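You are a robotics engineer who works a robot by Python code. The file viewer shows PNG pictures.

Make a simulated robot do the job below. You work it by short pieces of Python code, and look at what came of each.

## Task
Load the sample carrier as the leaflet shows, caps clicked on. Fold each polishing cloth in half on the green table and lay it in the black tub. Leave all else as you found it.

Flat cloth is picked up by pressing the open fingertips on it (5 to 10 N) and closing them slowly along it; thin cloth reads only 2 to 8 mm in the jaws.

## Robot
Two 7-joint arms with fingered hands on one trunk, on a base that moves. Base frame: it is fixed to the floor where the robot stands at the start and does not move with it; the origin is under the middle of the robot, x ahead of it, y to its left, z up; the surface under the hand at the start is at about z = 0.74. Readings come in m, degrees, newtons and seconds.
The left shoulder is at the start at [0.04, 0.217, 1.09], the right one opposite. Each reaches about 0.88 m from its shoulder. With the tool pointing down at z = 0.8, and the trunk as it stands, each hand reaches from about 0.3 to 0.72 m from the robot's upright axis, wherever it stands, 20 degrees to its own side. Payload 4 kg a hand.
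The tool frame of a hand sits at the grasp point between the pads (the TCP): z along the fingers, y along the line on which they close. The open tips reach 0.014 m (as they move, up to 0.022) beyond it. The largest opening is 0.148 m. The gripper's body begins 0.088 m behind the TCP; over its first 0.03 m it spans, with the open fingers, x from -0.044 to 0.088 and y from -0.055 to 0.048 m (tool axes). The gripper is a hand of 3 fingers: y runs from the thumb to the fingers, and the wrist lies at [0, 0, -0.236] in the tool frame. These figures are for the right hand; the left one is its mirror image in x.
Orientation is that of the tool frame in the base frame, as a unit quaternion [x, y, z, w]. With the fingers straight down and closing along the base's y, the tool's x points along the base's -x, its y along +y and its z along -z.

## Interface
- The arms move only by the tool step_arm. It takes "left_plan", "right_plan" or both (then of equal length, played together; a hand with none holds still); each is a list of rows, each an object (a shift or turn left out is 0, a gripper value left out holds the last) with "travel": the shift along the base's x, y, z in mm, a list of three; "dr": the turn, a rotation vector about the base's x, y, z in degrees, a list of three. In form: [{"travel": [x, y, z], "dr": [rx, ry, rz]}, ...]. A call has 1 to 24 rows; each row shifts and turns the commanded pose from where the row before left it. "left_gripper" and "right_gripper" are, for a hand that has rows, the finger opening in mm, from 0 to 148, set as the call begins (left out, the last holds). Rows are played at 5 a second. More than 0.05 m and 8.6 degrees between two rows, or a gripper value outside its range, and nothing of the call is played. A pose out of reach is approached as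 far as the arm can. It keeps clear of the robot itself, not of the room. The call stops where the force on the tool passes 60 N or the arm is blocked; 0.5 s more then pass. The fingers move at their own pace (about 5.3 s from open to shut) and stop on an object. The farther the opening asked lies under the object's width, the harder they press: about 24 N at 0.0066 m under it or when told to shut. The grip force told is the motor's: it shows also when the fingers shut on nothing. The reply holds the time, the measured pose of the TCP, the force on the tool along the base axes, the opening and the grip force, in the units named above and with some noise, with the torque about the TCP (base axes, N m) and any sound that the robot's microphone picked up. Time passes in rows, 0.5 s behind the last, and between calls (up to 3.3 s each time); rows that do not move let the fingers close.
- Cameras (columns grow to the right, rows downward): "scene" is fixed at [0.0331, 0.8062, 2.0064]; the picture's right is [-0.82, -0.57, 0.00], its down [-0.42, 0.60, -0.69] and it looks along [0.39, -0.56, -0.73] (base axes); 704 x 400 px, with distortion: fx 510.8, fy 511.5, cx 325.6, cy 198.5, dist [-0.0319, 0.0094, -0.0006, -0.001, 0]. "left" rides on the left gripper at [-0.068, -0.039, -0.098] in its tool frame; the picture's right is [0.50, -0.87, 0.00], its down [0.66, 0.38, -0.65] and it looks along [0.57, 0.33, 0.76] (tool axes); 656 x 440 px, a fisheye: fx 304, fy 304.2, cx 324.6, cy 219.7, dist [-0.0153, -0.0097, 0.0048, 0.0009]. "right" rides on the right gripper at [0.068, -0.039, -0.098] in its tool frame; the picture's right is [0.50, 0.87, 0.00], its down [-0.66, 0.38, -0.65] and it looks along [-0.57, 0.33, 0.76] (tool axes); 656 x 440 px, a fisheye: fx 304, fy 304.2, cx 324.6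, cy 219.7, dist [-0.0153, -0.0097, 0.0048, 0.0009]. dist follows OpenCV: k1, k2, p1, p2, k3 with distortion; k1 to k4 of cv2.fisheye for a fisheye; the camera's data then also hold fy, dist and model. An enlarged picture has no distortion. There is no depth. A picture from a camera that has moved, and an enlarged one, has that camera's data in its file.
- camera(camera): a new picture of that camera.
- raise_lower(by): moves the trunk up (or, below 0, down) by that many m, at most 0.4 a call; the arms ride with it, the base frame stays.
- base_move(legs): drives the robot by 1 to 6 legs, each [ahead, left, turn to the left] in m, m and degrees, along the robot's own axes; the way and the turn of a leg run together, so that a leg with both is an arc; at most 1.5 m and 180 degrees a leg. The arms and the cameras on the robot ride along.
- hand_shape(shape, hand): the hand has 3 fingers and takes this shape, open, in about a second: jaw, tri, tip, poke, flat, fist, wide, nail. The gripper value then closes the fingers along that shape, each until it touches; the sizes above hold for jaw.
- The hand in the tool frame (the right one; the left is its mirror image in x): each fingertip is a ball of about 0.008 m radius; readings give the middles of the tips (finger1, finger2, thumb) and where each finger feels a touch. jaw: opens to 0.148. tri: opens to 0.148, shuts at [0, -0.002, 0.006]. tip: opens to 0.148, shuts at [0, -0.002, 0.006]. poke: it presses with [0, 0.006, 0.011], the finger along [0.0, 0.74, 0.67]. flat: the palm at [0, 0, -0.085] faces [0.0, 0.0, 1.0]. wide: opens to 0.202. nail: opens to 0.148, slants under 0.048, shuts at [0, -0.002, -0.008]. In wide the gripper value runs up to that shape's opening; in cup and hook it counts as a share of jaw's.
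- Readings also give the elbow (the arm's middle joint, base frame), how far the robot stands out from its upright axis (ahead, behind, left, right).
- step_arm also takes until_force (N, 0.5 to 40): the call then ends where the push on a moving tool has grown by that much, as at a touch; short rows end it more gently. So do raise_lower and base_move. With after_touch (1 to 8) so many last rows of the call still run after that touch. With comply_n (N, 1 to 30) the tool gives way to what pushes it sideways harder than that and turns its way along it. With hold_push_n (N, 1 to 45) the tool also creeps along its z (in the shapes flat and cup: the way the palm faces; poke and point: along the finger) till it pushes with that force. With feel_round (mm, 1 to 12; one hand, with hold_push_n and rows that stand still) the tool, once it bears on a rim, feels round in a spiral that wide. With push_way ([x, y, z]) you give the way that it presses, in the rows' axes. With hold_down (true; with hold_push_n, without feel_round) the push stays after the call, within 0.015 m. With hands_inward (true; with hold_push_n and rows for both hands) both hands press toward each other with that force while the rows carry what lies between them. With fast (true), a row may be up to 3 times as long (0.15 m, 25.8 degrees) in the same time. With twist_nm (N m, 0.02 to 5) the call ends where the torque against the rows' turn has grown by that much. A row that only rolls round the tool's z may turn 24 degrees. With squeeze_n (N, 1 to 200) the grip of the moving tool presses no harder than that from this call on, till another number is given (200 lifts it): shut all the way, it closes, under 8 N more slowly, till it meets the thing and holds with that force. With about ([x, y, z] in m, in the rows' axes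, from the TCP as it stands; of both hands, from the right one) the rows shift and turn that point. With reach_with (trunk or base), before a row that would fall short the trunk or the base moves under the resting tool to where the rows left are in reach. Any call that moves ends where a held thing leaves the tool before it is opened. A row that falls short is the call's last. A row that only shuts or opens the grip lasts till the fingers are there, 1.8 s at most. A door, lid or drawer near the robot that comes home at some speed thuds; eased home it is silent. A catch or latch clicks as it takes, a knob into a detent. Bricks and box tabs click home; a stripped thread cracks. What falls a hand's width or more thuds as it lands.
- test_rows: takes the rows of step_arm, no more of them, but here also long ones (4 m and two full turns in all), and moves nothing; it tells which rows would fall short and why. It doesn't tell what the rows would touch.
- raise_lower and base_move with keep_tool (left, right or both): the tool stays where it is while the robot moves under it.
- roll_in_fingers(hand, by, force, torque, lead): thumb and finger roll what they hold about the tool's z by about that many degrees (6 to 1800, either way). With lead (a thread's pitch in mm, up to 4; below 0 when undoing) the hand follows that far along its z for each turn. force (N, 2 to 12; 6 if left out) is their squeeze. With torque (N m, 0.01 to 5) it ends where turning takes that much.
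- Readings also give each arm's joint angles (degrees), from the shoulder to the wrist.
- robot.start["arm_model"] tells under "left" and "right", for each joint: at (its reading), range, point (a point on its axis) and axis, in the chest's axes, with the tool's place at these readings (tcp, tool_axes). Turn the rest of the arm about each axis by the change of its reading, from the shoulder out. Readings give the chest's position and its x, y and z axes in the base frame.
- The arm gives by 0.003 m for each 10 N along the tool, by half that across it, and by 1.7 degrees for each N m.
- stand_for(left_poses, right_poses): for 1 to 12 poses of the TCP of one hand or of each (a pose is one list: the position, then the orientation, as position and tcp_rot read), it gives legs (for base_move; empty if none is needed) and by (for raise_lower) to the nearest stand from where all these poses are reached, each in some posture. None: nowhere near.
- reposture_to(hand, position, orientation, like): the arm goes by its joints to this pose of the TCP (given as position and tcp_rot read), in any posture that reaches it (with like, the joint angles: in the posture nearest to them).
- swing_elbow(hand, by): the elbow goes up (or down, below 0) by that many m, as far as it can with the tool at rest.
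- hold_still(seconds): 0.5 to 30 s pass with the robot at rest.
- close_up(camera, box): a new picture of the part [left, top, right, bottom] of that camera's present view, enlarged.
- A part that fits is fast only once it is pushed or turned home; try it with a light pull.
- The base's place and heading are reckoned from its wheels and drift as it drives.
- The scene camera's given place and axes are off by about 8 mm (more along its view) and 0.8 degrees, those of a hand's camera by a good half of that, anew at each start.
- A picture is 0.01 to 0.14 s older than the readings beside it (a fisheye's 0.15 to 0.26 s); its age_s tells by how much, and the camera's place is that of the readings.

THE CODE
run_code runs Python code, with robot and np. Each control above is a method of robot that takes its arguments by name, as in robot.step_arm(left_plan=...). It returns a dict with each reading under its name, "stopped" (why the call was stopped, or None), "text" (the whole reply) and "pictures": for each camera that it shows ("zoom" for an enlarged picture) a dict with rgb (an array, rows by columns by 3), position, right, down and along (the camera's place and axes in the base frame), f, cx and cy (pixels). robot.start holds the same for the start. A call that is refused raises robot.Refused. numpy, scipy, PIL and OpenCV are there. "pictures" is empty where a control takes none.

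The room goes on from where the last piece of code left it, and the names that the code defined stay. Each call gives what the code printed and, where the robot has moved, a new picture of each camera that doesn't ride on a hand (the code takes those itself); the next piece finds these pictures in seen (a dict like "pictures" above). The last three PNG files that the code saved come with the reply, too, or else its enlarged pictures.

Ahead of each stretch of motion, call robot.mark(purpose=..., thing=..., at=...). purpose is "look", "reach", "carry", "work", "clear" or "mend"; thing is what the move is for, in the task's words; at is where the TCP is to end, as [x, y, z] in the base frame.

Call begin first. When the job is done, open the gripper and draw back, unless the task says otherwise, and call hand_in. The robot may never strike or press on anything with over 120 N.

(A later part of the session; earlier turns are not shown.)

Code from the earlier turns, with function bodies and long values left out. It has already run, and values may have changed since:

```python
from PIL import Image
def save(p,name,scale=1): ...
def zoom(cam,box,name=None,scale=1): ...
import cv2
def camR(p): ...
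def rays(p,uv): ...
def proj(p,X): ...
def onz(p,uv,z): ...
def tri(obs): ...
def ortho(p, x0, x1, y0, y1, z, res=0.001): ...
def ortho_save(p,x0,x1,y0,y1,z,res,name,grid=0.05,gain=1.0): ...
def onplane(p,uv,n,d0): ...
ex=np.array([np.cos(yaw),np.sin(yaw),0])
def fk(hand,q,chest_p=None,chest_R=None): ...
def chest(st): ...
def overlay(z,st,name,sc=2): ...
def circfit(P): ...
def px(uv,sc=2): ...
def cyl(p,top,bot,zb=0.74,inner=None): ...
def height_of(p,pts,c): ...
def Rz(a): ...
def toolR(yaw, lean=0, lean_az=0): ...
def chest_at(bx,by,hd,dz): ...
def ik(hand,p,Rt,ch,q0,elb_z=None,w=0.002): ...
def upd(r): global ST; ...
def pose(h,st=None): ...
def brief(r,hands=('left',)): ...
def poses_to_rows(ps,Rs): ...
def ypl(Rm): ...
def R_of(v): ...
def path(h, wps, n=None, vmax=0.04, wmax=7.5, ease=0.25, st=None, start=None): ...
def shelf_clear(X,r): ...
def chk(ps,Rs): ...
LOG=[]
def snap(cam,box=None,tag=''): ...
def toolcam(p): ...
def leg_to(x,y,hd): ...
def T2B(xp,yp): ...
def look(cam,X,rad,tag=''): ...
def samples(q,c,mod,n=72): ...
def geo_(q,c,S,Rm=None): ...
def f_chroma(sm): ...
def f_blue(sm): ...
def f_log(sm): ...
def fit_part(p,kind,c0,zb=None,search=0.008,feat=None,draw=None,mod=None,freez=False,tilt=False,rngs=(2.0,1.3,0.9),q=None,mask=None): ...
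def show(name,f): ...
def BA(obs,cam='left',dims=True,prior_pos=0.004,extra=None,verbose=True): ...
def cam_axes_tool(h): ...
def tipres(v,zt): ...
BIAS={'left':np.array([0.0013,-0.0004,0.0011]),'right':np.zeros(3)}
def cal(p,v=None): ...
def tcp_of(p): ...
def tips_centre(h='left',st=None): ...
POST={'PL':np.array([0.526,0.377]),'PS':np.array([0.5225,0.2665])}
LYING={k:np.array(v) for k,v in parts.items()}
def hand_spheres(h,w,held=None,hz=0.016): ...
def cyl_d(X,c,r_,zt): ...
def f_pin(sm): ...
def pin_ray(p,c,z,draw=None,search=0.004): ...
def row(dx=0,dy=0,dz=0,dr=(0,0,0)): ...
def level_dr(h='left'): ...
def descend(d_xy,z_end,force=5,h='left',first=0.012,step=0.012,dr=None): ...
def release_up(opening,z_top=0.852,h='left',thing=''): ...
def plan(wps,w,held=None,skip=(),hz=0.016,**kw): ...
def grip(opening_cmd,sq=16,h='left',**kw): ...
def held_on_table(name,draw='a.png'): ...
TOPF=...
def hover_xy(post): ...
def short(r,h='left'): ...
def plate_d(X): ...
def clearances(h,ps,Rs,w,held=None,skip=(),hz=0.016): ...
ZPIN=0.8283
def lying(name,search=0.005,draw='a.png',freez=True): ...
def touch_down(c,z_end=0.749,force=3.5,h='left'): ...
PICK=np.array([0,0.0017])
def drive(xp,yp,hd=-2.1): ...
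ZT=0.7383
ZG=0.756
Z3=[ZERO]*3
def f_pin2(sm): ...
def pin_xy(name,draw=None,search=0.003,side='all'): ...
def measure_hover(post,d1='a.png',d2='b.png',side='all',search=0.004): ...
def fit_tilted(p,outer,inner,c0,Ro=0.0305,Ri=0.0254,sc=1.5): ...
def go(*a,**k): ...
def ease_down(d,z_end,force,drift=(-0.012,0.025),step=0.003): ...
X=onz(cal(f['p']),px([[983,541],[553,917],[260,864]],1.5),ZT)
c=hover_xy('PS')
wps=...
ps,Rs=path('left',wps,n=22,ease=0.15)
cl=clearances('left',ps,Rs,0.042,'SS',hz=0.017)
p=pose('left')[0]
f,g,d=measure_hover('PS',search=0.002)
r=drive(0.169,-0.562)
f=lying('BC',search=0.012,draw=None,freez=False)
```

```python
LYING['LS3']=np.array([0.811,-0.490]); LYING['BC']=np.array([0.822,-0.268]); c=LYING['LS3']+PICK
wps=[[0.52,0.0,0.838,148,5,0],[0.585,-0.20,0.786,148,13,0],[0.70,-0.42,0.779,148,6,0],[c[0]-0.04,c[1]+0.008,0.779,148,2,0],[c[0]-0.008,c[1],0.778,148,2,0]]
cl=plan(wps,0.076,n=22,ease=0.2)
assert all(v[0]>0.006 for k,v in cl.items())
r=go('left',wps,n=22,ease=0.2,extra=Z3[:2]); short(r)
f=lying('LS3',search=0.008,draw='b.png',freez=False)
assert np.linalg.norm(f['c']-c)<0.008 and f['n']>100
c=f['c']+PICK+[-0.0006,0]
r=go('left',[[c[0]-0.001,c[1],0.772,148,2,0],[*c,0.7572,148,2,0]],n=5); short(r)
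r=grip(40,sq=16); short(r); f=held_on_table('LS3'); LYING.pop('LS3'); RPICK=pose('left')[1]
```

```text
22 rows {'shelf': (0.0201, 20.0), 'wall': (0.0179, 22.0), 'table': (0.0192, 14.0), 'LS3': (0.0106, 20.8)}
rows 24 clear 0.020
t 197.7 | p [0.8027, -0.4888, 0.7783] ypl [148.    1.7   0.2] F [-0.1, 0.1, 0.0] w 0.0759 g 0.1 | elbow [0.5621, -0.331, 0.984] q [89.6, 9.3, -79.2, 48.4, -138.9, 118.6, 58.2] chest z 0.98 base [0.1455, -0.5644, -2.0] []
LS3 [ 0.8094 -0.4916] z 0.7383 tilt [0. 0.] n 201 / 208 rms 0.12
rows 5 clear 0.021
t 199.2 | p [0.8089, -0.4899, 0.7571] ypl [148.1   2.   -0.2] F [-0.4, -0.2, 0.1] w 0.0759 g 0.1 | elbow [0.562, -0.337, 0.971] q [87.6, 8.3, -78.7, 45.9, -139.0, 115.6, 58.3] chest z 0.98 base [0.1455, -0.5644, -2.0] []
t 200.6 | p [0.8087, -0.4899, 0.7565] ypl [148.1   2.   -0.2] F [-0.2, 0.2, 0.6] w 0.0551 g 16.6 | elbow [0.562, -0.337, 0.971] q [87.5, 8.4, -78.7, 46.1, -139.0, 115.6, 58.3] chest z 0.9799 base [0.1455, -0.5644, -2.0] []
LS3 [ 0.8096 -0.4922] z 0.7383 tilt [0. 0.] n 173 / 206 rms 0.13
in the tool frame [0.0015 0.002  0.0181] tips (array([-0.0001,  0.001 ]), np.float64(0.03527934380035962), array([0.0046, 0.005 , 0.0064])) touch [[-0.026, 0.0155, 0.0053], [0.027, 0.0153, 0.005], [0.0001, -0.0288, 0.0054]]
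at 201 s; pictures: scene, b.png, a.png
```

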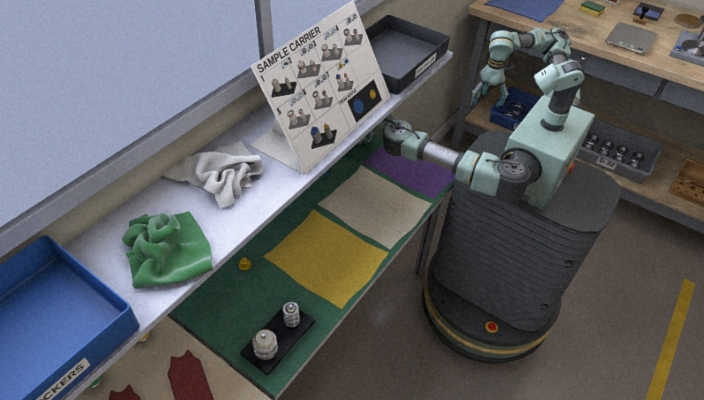

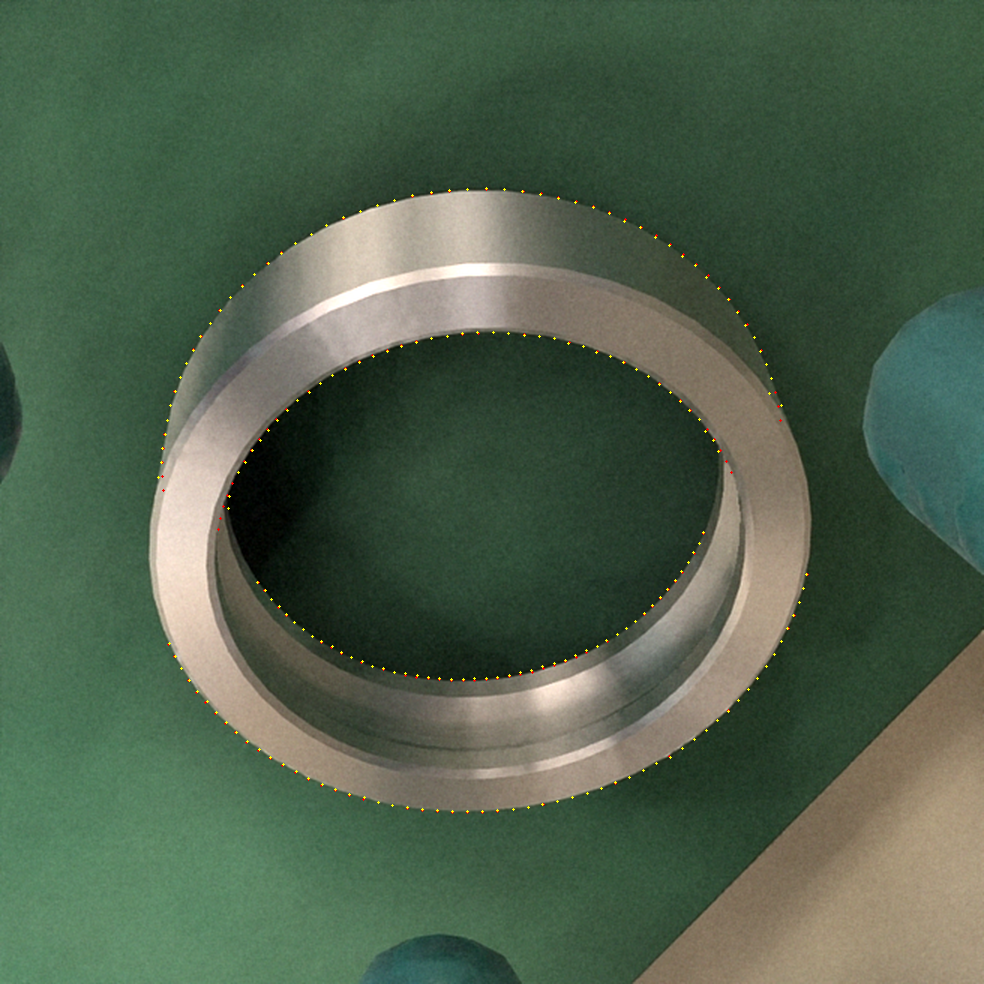

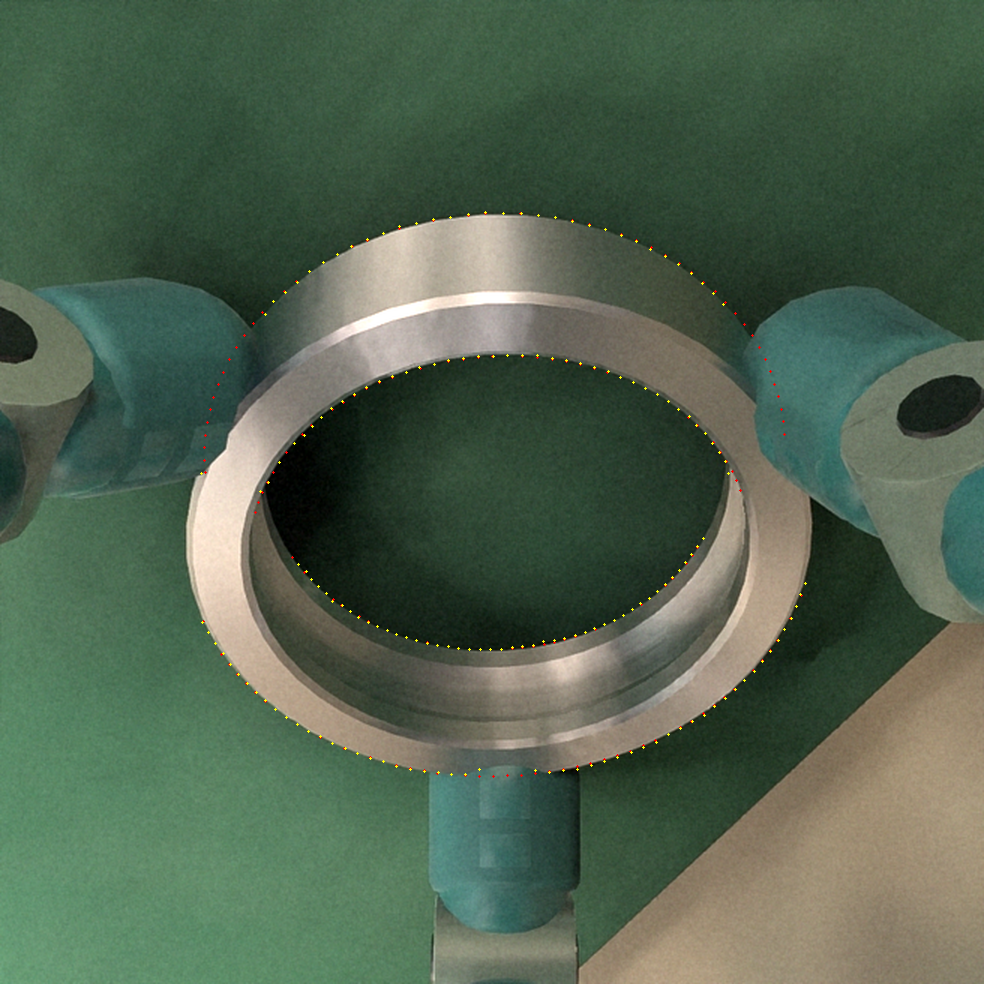

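```python
wps=[[0.795,-0.485,0.779,148,3,0],[0.69,-0.41,0.782,148,8,0],[0.58,-0.20,0.795,148,14,0],[0.522,0.0,0.855,148,5,0],[0.513,0.10,0.861,148,2,0]]
cl=plan(wps,0.062,'LS',n=23,ease=0.2,hz=0.018)
assert all(v[0]>0.006 for k,v in cl.items() if k not in('table','wall'))
robot.mark(purpose='carry',thing='third large steel ring onto the large post',at=[0.526,0.384,0.817])
r=go('left',wps,n=23,ease=0.2); short(r)
r=drive(0.169,-0.275); assert not r['stopped']
r=upd(robot.hold_still(seconds=0.5))
POST['PL']=np.array([0.525,0.384]); POST['PS']=np.array([0.5217,0.2755])
f,g,d=measure_hover('PL',search=0.008)
g2=pin_xy('PS','c.png',search=0.008); show('PS',g2)
```

```text
23 rows {'shelf': (0.017, 9.8), 'wall': (0.012, 0.0), 'table': (-0.0013, 0.0)}
rows 23 clear 0.017
t 206.4 | p [0.5128, 0.1001, 0.8621] ypl [148.1   2.3  -0. ] F [-0.2, 0.4, -0.8] w 0.0551 g 15.3 | elbow [0.2581, 0.013, 0.991] q [83.5, 86.5, -58.3, 73.4, -155.6, 145.4, -12.7] chest z 0.9801 base [0.1455, -0.5644, -2.0] []
leg [0.0032, 0.2837, -0.1]
t 208.8 | p [0.5248, 0.3804, 0.8609] ypl [148.2   2.2  -0.2] F [0.3, 0.6, -0.5] w 0.0551 g 15.8 | elbow [0.27, 0.292, 0.991] q [83.4, 86.5, -58.3, 73.4, -155.4, 145.2, -12.5] chest z 0.9801 base [0.1598, -0.2838, -1.7] []
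held [0.526  0.3767] z 0.8434 tilt [ 0.3 -0.2] n 167 / 240 rms 0.15
expected [0.5258 0.377  0.8435]
PL [0.526  0.3805] z 0.8283 tilt [0. 0.] n 47 / 120 rms 0.24
correction mm [-0.0782  3.8166]
PS [0.5228 0.2732] z 0.8283 tilt [0. 0.] n 69 / 120 rms 0.09
at 209 s; pictures: scene, a.png, b.png, c.png
```

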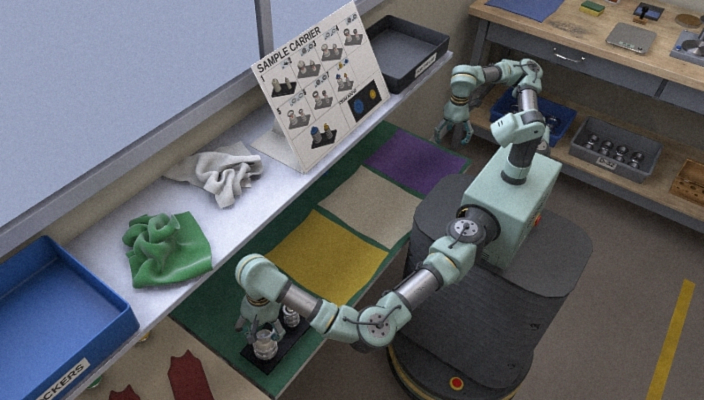

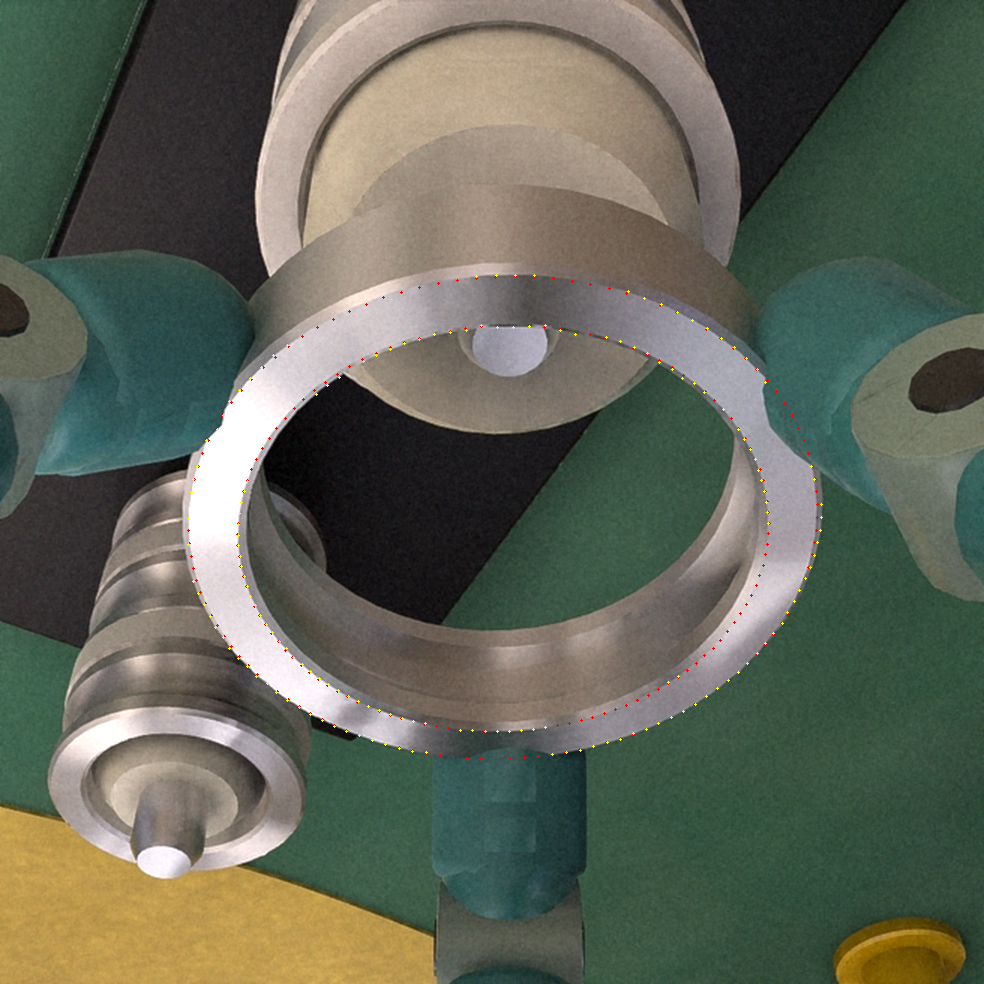

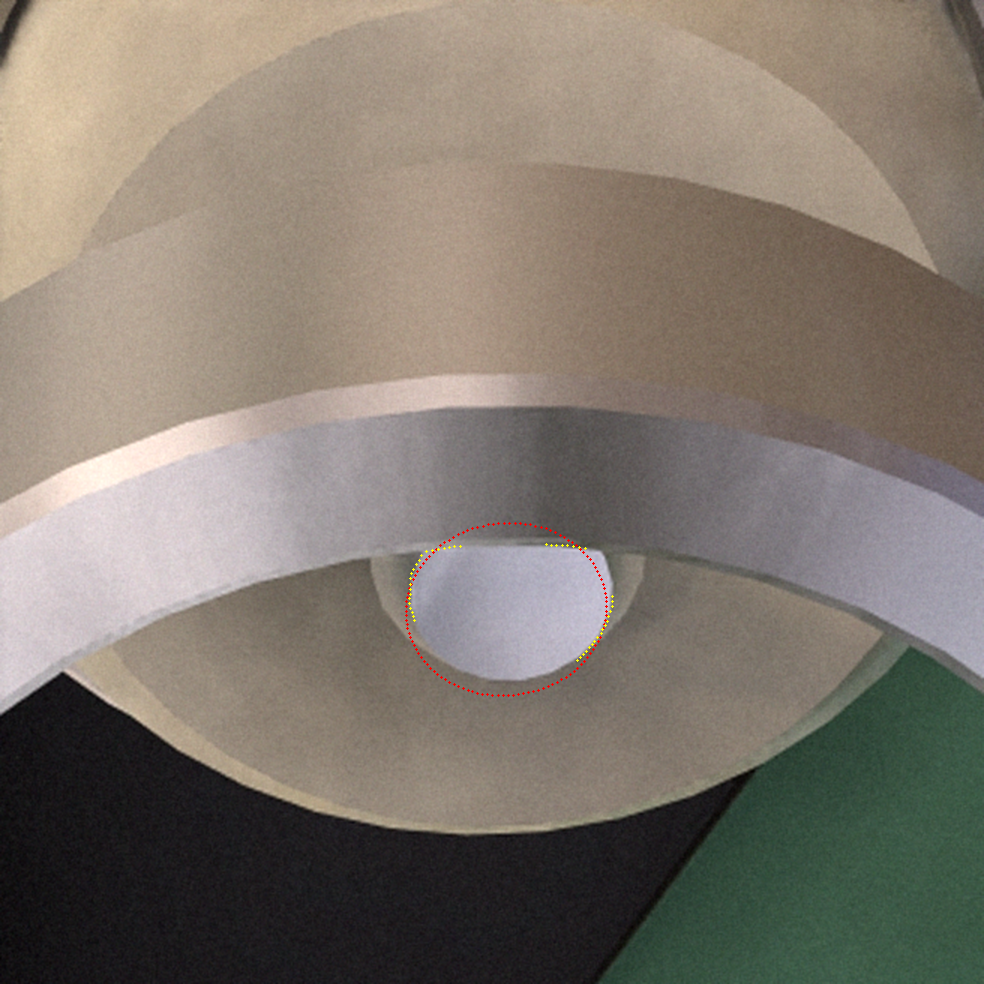

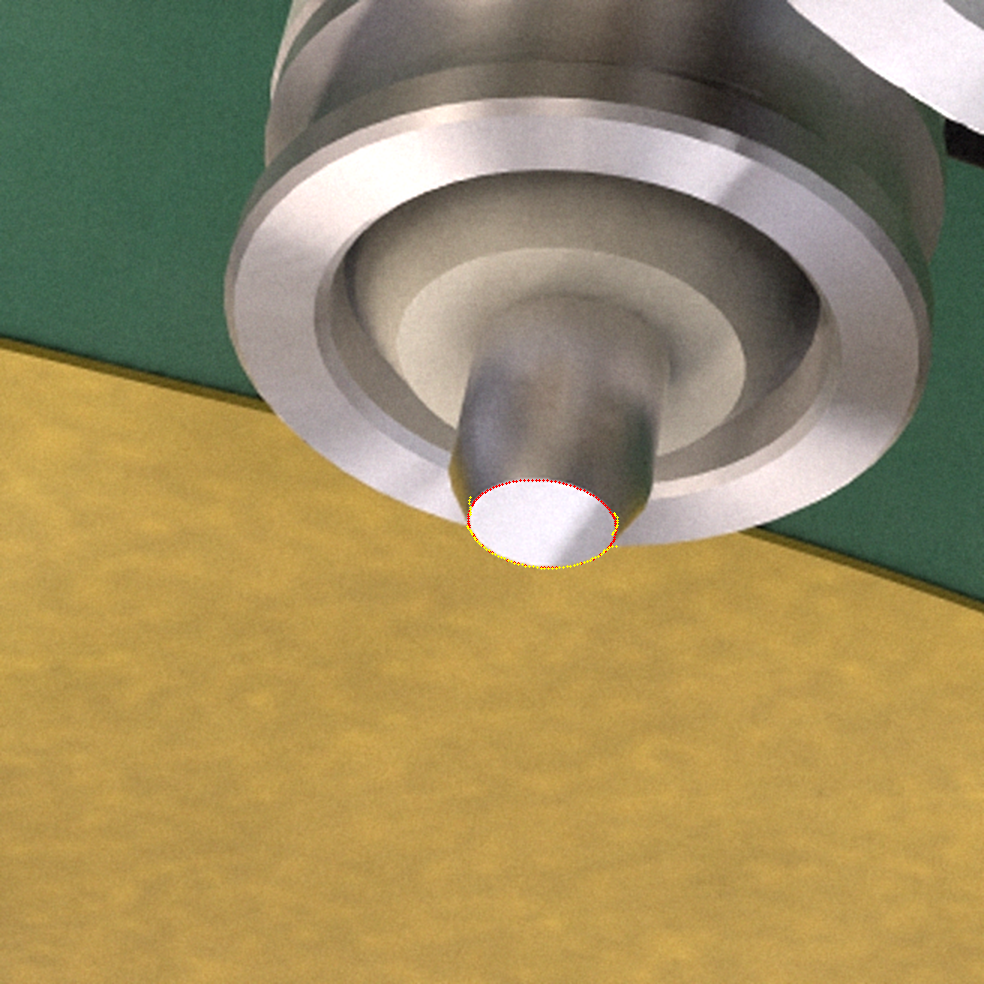

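```python
POST['PL']=np.array([0.5258,0.3813]); POST['PS']=g2['c'].copy(); d=POST['PL']-f['c']+[-0.0003,0.0007]; p=pose('left')[0]
r=upd(robot.step_arm(left_plan=[row(d[0]*.7,d[1]*.7,-0.006),row(d[0]*.3,d[1]*.3,-0.012),row(0,0,0.835-p[2]+0.018)]+Z3[:2])); short(r); assert not r['stopped']
f,g,d=measure_hover('PL',search=0.002)
if g['n']>100 and f['n']>130 and np.linalg.norm(d)<0.002:
    POST['PL']=g['c'].copy(); r=ease_down(d,0.8148,6); short(r)
    save(look('left',[*POST['PL'],0.80],0.05),'c.png',1.5)
```

```text
t 210.5 | p [0.5239, 0.3849, 0.835] ypl [148.2   2.3   0.1] F [0.5, 0.4, -0.3] w 0.0551 g 16.0 | elbow [0.261, 0.293, 0.988] q [77.7, 88.0, -58.4, 73.8, -145.5, 134.5, -5.0] chest z 0.9801 base [0.1598, -0.2839, -1.7] []
held [0.5248 0.3824] z 0.8166 tilt [ 0.3 -0.1] n 173 / 240 rms 0.15
expected [0.5247 0.3825 0.8168]
PL [0.525  0.3807] z 0.8283 tilt [0. 0.] n 120 / 120 rms 0.05
correction mm [ 0.2355 -1.607 ]
t 213.1 | p [0.5244, 0.3837, 0.8183] ypl [148.2   2.4  -0.1] F [0.9, 0.4, 2.1] w 0.0555 g 15.7 | elbow [0.256, 0.294, 0.987] q [74.7, 88.9, -59.3, 74.8, -139.9, 128.3, -0.4] chest z 0.9801 base [0.1598, -0.2839, -1.7] ["stopped in row 8 (left hand): the force on the tool changed by as much as was asked; the commanded pose now lies on the row's line, as far along as the tool got"]
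at 213 s; pictures: scene, a.png, b.png, c.png
```

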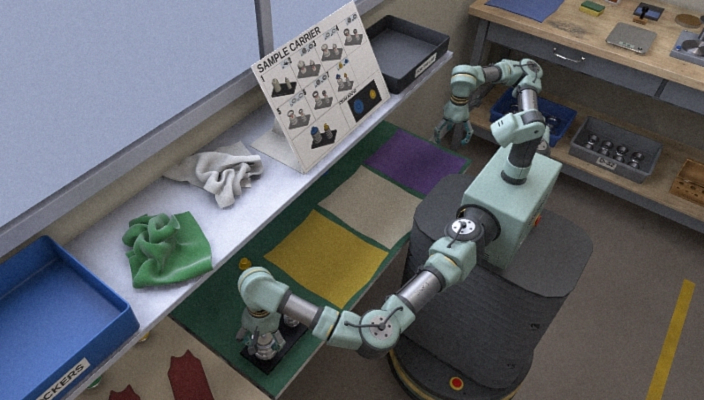

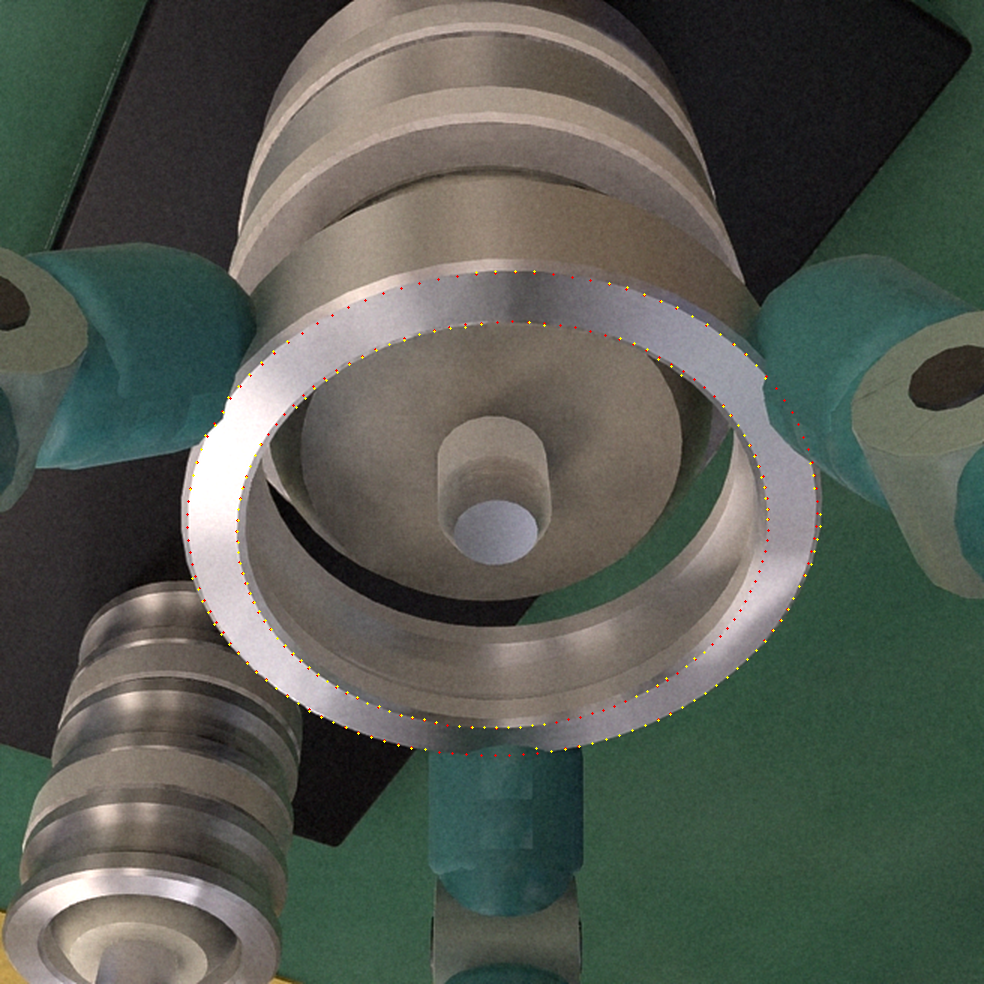

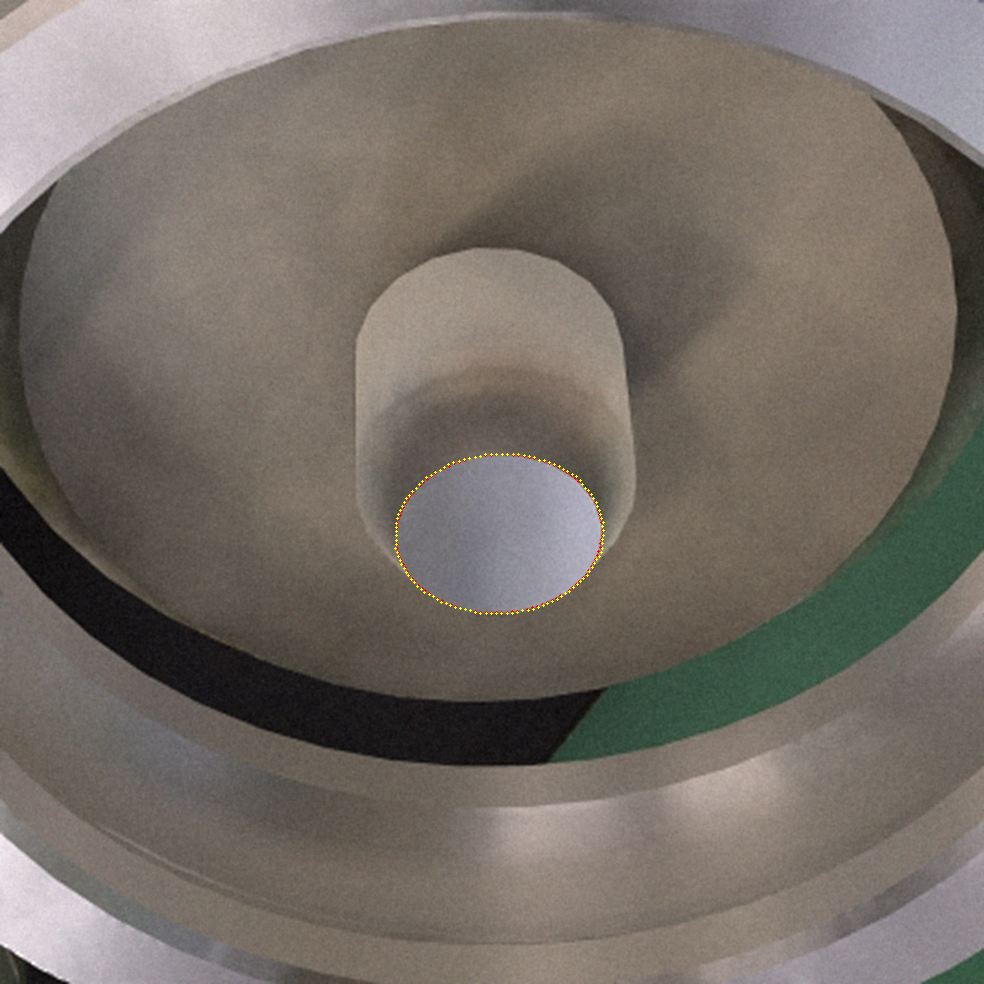

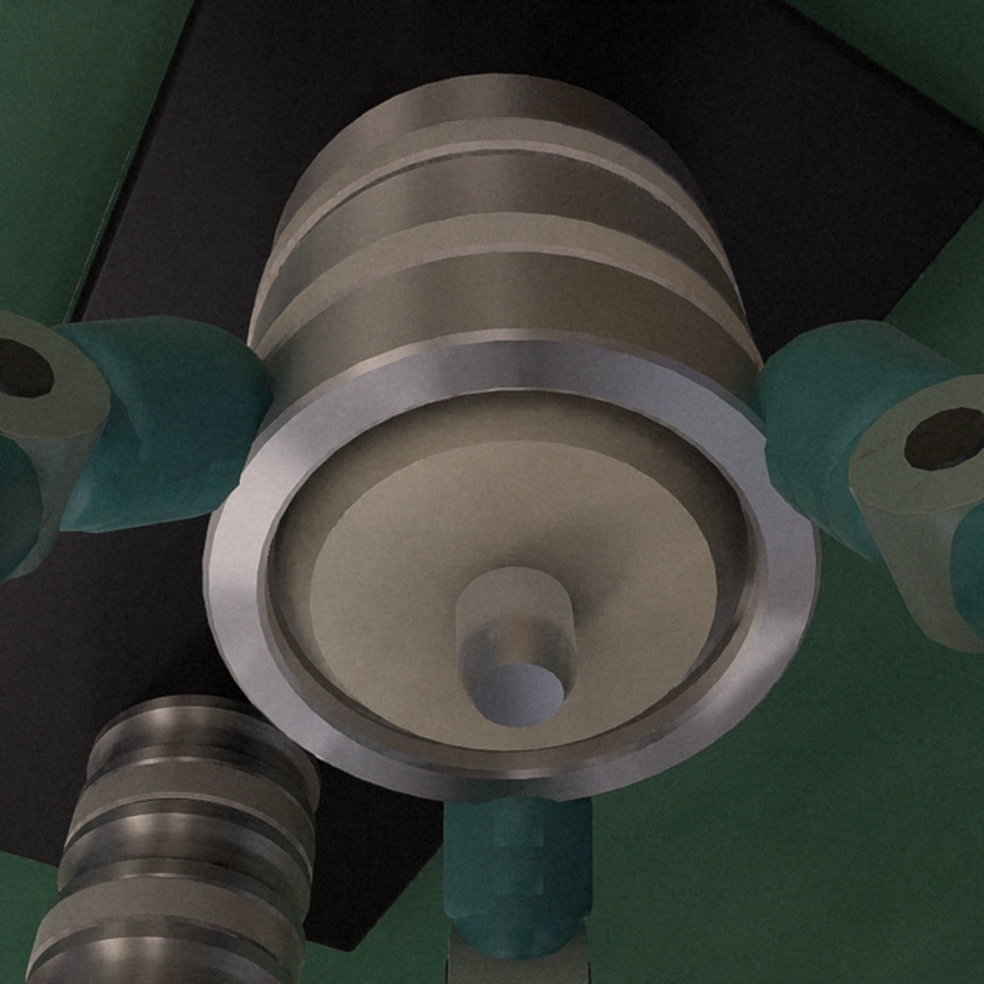

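```python
import inspect
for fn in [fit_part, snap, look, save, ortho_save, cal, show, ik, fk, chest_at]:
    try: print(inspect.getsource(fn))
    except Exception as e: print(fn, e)
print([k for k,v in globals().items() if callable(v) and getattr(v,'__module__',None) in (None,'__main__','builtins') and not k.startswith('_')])
p=snap('scene'); save(p,'a.png',2)
```

```text
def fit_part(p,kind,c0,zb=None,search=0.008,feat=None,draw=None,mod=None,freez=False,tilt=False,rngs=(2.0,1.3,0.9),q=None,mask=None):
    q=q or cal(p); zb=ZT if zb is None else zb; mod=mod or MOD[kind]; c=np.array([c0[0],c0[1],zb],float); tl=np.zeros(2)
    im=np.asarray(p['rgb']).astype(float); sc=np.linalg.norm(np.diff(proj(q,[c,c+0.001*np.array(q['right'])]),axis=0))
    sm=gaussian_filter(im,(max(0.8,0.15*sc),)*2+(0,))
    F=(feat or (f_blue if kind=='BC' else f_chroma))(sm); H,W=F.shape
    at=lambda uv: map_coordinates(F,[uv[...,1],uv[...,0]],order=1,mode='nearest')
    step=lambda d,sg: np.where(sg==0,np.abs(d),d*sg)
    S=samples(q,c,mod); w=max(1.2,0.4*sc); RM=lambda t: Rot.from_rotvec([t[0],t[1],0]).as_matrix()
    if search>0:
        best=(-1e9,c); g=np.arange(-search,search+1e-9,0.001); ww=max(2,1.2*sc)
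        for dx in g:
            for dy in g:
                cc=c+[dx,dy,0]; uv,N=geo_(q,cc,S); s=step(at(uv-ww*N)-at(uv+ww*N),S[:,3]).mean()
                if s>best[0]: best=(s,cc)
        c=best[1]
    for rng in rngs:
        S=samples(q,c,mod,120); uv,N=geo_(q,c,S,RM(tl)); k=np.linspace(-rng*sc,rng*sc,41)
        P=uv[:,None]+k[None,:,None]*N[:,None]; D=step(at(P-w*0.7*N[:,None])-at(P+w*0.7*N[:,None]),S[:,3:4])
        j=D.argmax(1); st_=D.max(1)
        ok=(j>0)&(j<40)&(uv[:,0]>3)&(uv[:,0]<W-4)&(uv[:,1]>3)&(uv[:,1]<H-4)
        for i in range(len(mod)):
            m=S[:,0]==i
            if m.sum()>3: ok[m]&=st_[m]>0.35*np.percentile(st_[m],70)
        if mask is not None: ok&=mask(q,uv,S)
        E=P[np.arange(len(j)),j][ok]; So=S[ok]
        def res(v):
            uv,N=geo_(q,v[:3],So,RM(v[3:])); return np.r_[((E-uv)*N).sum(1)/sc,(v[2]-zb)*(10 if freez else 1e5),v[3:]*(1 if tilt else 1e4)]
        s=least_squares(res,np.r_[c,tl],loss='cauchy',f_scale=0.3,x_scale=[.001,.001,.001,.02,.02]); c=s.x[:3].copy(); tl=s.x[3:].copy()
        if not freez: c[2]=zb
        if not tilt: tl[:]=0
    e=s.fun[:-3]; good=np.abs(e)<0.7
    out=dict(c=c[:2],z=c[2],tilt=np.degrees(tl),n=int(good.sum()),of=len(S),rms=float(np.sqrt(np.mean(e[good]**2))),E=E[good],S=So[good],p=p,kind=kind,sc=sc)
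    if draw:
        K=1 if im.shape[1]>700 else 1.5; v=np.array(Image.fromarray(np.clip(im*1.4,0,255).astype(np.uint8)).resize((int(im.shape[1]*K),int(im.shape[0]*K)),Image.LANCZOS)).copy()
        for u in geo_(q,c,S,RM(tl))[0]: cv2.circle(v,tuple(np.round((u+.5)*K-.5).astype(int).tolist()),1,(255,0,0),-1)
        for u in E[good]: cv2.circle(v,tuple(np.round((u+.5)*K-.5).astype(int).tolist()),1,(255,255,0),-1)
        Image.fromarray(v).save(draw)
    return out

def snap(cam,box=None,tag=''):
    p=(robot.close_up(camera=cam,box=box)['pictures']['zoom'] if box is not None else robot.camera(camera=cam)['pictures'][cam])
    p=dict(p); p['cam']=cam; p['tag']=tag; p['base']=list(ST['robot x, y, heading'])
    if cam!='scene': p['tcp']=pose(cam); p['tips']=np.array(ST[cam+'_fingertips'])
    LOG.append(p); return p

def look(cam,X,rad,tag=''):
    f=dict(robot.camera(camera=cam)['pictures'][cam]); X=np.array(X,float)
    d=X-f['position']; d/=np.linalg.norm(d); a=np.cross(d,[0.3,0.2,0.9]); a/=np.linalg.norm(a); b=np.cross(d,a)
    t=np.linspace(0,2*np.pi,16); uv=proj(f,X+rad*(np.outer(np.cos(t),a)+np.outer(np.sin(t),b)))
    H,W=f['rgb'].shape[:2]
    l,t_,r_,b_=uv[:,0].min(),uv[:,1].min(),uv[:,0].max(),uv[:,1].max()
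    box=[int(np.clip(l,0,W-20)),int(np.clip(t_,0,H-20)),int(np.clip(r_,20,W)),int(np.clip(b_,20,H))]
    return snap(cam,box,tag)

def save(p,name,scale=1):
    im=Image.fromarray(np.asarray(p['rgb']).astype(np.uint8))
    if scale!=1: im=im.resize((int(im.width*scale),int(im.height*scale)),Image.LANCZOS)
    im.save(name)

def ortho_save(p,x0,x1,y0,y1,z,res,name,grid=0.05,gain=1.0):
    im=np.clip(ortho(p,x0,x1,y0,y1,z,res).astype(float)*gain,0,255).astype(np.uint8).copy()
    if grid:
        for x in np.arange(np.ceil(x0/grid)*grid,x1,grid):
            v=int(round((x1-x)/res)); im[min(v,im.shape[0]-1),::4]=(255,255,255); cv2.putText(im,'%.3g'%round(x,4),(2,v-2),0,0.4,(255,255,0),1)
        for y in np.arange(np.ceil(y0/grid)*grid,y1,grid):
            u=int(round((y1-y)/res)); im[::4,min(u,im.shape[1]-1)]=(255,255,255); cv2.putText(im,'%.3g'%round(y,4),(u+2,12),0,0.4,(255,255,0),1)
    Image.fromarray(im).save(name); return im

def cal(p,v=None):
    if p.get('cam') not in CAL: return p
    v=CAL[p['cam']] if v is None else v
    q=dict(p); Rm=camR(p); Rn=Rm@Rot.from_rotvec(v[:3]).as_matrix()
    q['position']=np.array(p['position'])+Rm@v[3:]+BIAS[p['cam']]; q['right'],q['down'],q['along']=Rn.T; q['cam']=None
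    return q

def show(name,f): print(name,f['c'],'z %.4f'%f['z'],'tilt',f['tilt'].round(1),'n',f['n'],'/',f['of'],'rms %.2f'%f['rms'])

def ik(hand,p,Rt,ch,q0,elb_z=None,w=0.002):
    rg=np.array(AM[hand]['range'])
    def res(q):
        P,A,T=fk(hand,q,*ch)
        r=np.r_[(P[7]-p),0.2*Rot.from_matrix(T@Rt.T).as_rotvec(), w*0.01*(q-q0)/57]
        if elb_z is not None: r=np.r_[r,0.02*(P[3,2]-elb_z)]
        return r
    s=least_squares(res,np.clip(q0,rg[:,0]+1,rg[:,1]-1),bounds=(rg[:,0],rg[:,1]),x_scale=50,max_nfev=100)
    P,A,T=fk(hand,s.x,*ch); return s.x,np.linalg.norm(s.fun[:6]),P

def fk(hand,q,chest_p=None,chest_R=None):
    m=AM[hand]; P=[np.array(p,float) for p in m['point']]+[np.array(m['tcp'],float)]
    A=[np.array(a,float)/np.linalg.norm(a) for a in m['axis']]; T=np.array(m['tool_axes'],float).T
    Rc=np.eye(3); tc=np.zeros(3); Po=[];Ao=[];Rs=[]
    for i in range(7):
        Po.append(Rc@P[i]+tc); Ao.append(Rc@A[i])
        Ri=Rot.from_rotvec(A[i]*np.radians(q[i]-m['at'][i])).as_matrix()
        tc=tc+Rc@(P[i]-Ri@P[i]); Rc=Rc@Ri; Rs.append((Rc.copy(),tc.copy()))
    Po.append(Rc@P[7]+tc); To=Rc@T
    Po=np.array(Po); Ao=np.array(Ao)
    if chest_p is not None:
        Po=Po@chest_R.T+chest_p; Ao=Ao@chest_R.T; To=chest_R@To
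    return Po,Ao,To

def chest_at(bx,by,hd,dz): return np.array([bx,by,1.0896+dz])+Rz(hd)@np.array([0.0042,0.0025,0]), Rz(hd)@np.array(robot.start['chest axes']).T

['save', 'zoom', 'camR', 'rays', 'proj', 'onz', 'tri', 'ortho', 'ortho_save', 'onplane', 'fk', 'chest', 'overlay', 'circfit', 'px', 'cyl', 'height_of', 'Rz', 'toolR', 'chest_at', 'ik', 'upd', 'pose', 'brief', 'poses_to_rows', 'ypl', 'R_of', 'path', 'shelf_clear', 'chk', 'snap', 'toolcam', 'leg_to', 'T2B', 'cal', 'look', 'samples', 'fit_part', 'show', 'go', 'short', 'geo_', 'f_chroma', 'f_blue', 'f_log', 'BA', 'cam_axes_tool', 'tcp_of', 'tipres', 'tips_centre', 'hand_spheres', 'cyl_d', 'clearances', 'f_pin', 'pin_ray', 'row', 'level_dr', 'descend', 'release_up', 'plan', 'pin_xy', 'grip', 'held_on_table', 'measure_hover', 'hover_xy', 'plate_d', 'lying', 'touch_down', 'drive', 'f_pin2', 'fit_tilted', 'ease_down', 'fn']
at 213 s; pictures: a.png
```

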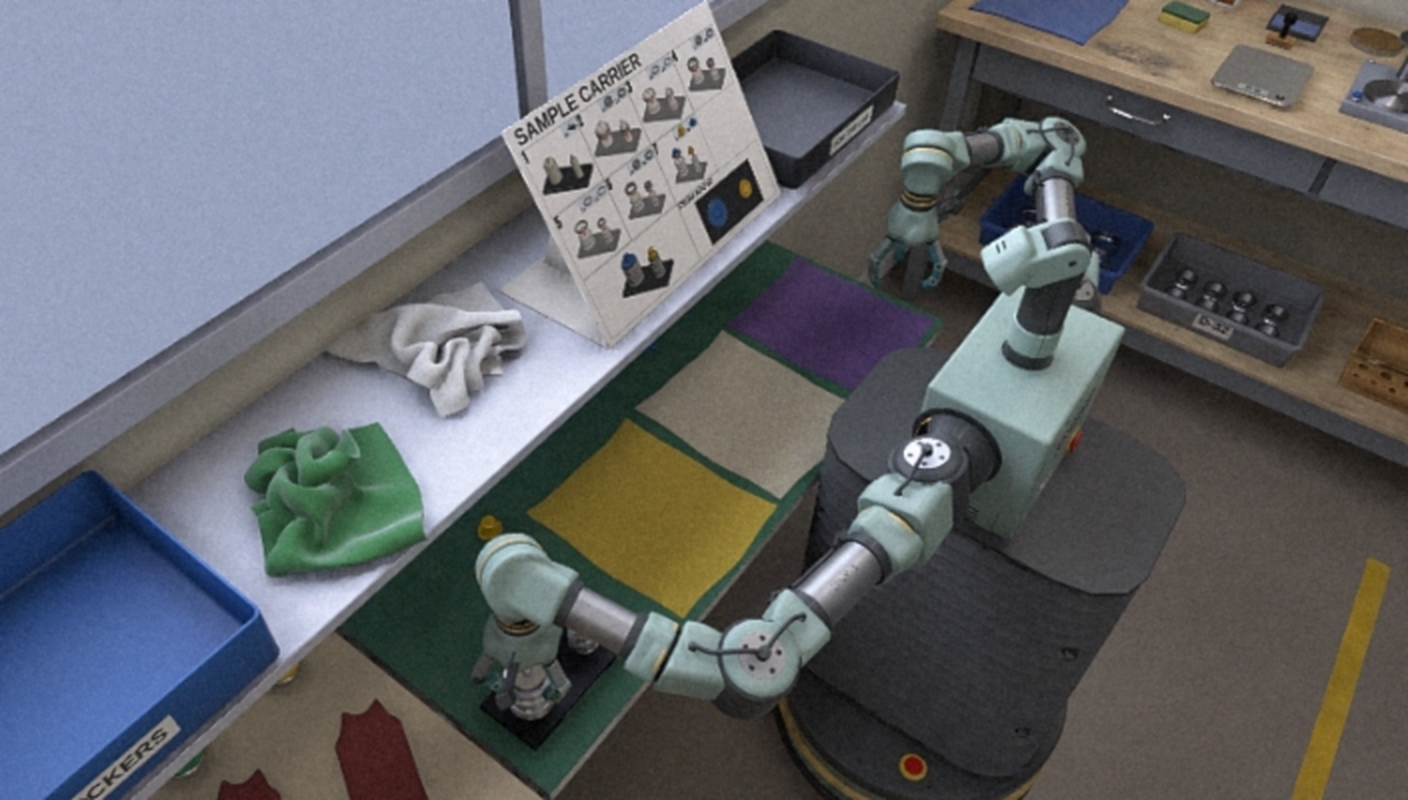

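```python
r=release_up(72,0.852,thing='third large steel ring'); short(r,'left')
p=snap('left'); save(p,'a.png',2)
p=look('left',[0.761,0.200,0.75],0.04,'YC'); save(p,'b.png')
p=snap('scene',[225,245,265,280]); save(p,'c.png')
```

```text
t 215.1 | p [0.5245, 0.3836, 0.8513] ypl [148.2   2.4  -0.1] F [-0.2, -0.1, -0.1] w 0.0714 g 0.1 | elbow [0.267, 0.292, 0.989] q [80.1, 87.0, -57.0, 73.0, -151.8, 141.1, -10.0] chest z 0.9801 base [0.1598, -0.2839, -1.7] []
at 215 s; pictures: scene, a.png, b.png, c.png
```

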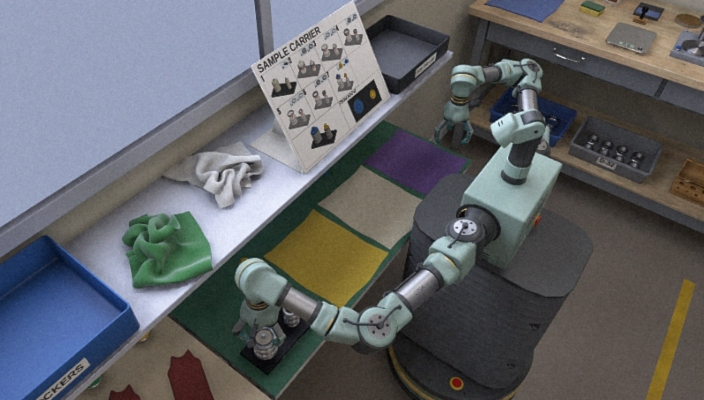

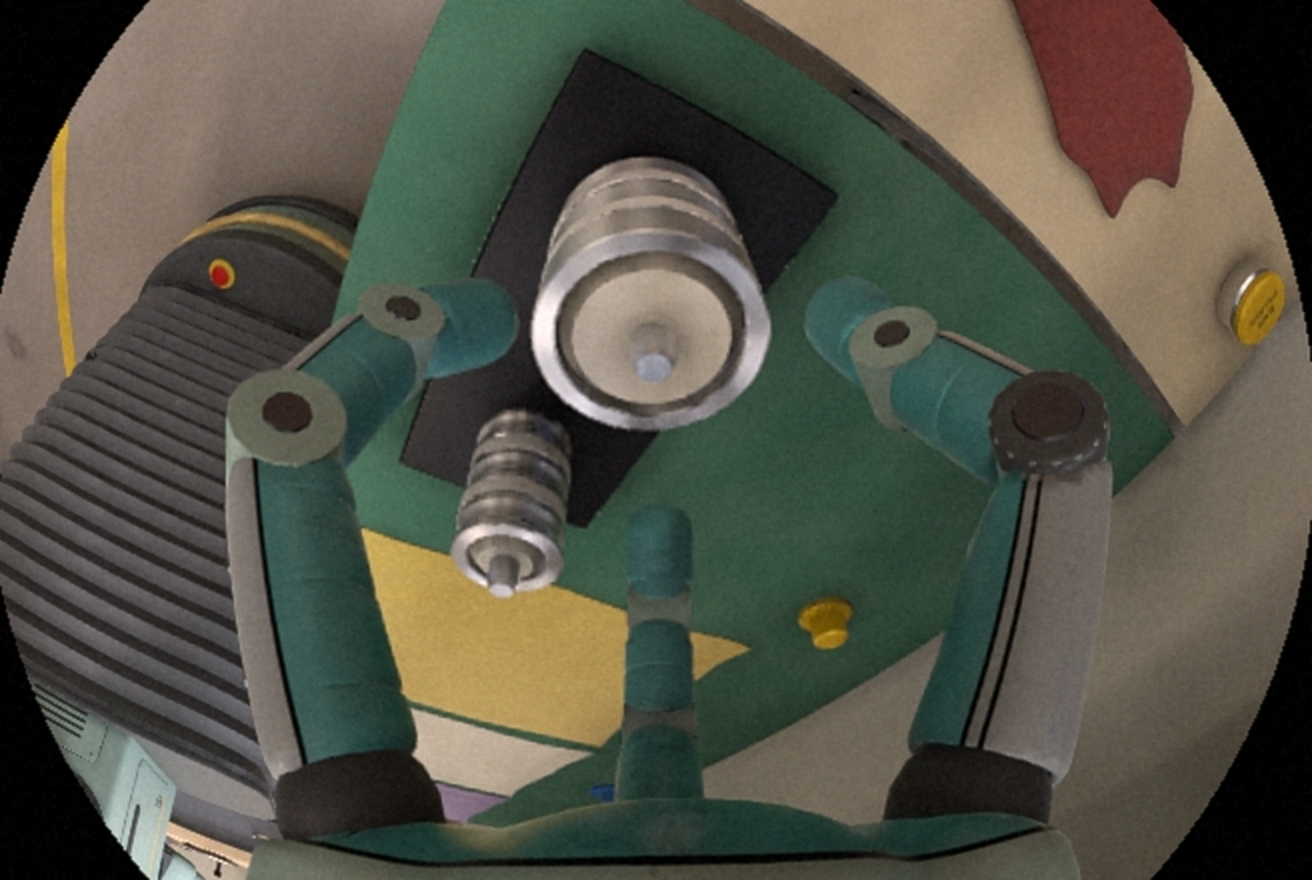

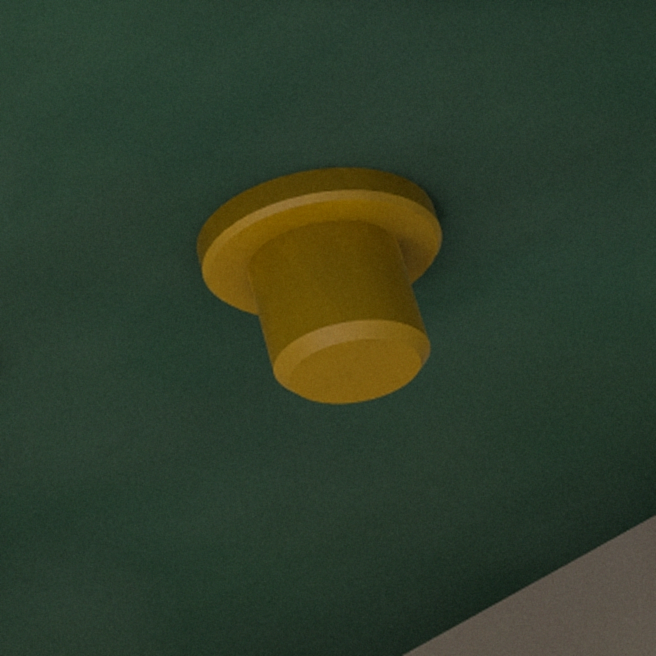

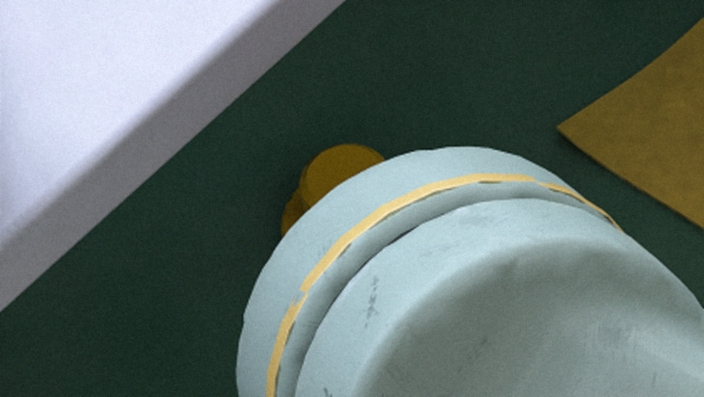

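```python
print(TOPF, ZPIN, PICK, BIAS)
p=LOG[-2]; q=cal(p); print(p['tag'],p['rgb'].shape)
f=fit_part(p,'YC',LYING['YC'],search=0.006,draw='a.png'); show('YC',f)
c=f['c']
im=np.clip(np.asarray(p['rgb']).astype(float)*1.5,0,255).astype(np.uint8).copy()
t=np.linspace(0,2*np.pi,80)
for r_,z_ in [(0.019,0),(0.019,0.004),(0.011,0.005),(0.011,0.0235),(0.0095,0.025)]:
    for u in proj(q,np.c_[c[0]+r_*np.cos(t),c[1]+r_*np.sin(t),np.full(80,ZT+z_)]): cv2.circle(im,tuple(np.round(u).astype(int).tolist()),1,(255,0,0),-1)
Image.fromarray(im).save('b.png')
for n in ('PL','PS'):
    g=pin_xy(n,'c.png'); show(n,g)
```

```text
{'LS': [(0.0302, 0.0162, 'all', 0), (0.0256, 0.0162, 'all', 0)], 'SS': [(0.0203, 0.0162, 'all', 0), (0.0157, 0.0162, 'all', 0)], 'LW': [(0.0305, 0.0075, 'all', 0), (0.0254, 0.0075, 'all', 0)], 'SW': [(0.0204, 0.0078, 'all', 0), (0.0156, 0.0078, 'all', 0)]} 0.8283 [0.     0.0017] {'left': array([ 0.0013, -0.0004,  0.0011]), 'right': array([0., 0., 0.])}
YC (656, 656, 3)
YC [0.7628 0.2009] z 0.7383 tilt [0. 0.] n 79 / 83 rms 0.27
PL [0.5258 0.3802] z 0.8283 tilt [0. 0.] n 112 / 120 rms 0.06
PS [0.523 0.271] z 0.8283 tilt [0. 0.] n 76 / 120 rms 0.09
at 215 s; pictures: a.png, b.png, c.png
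```

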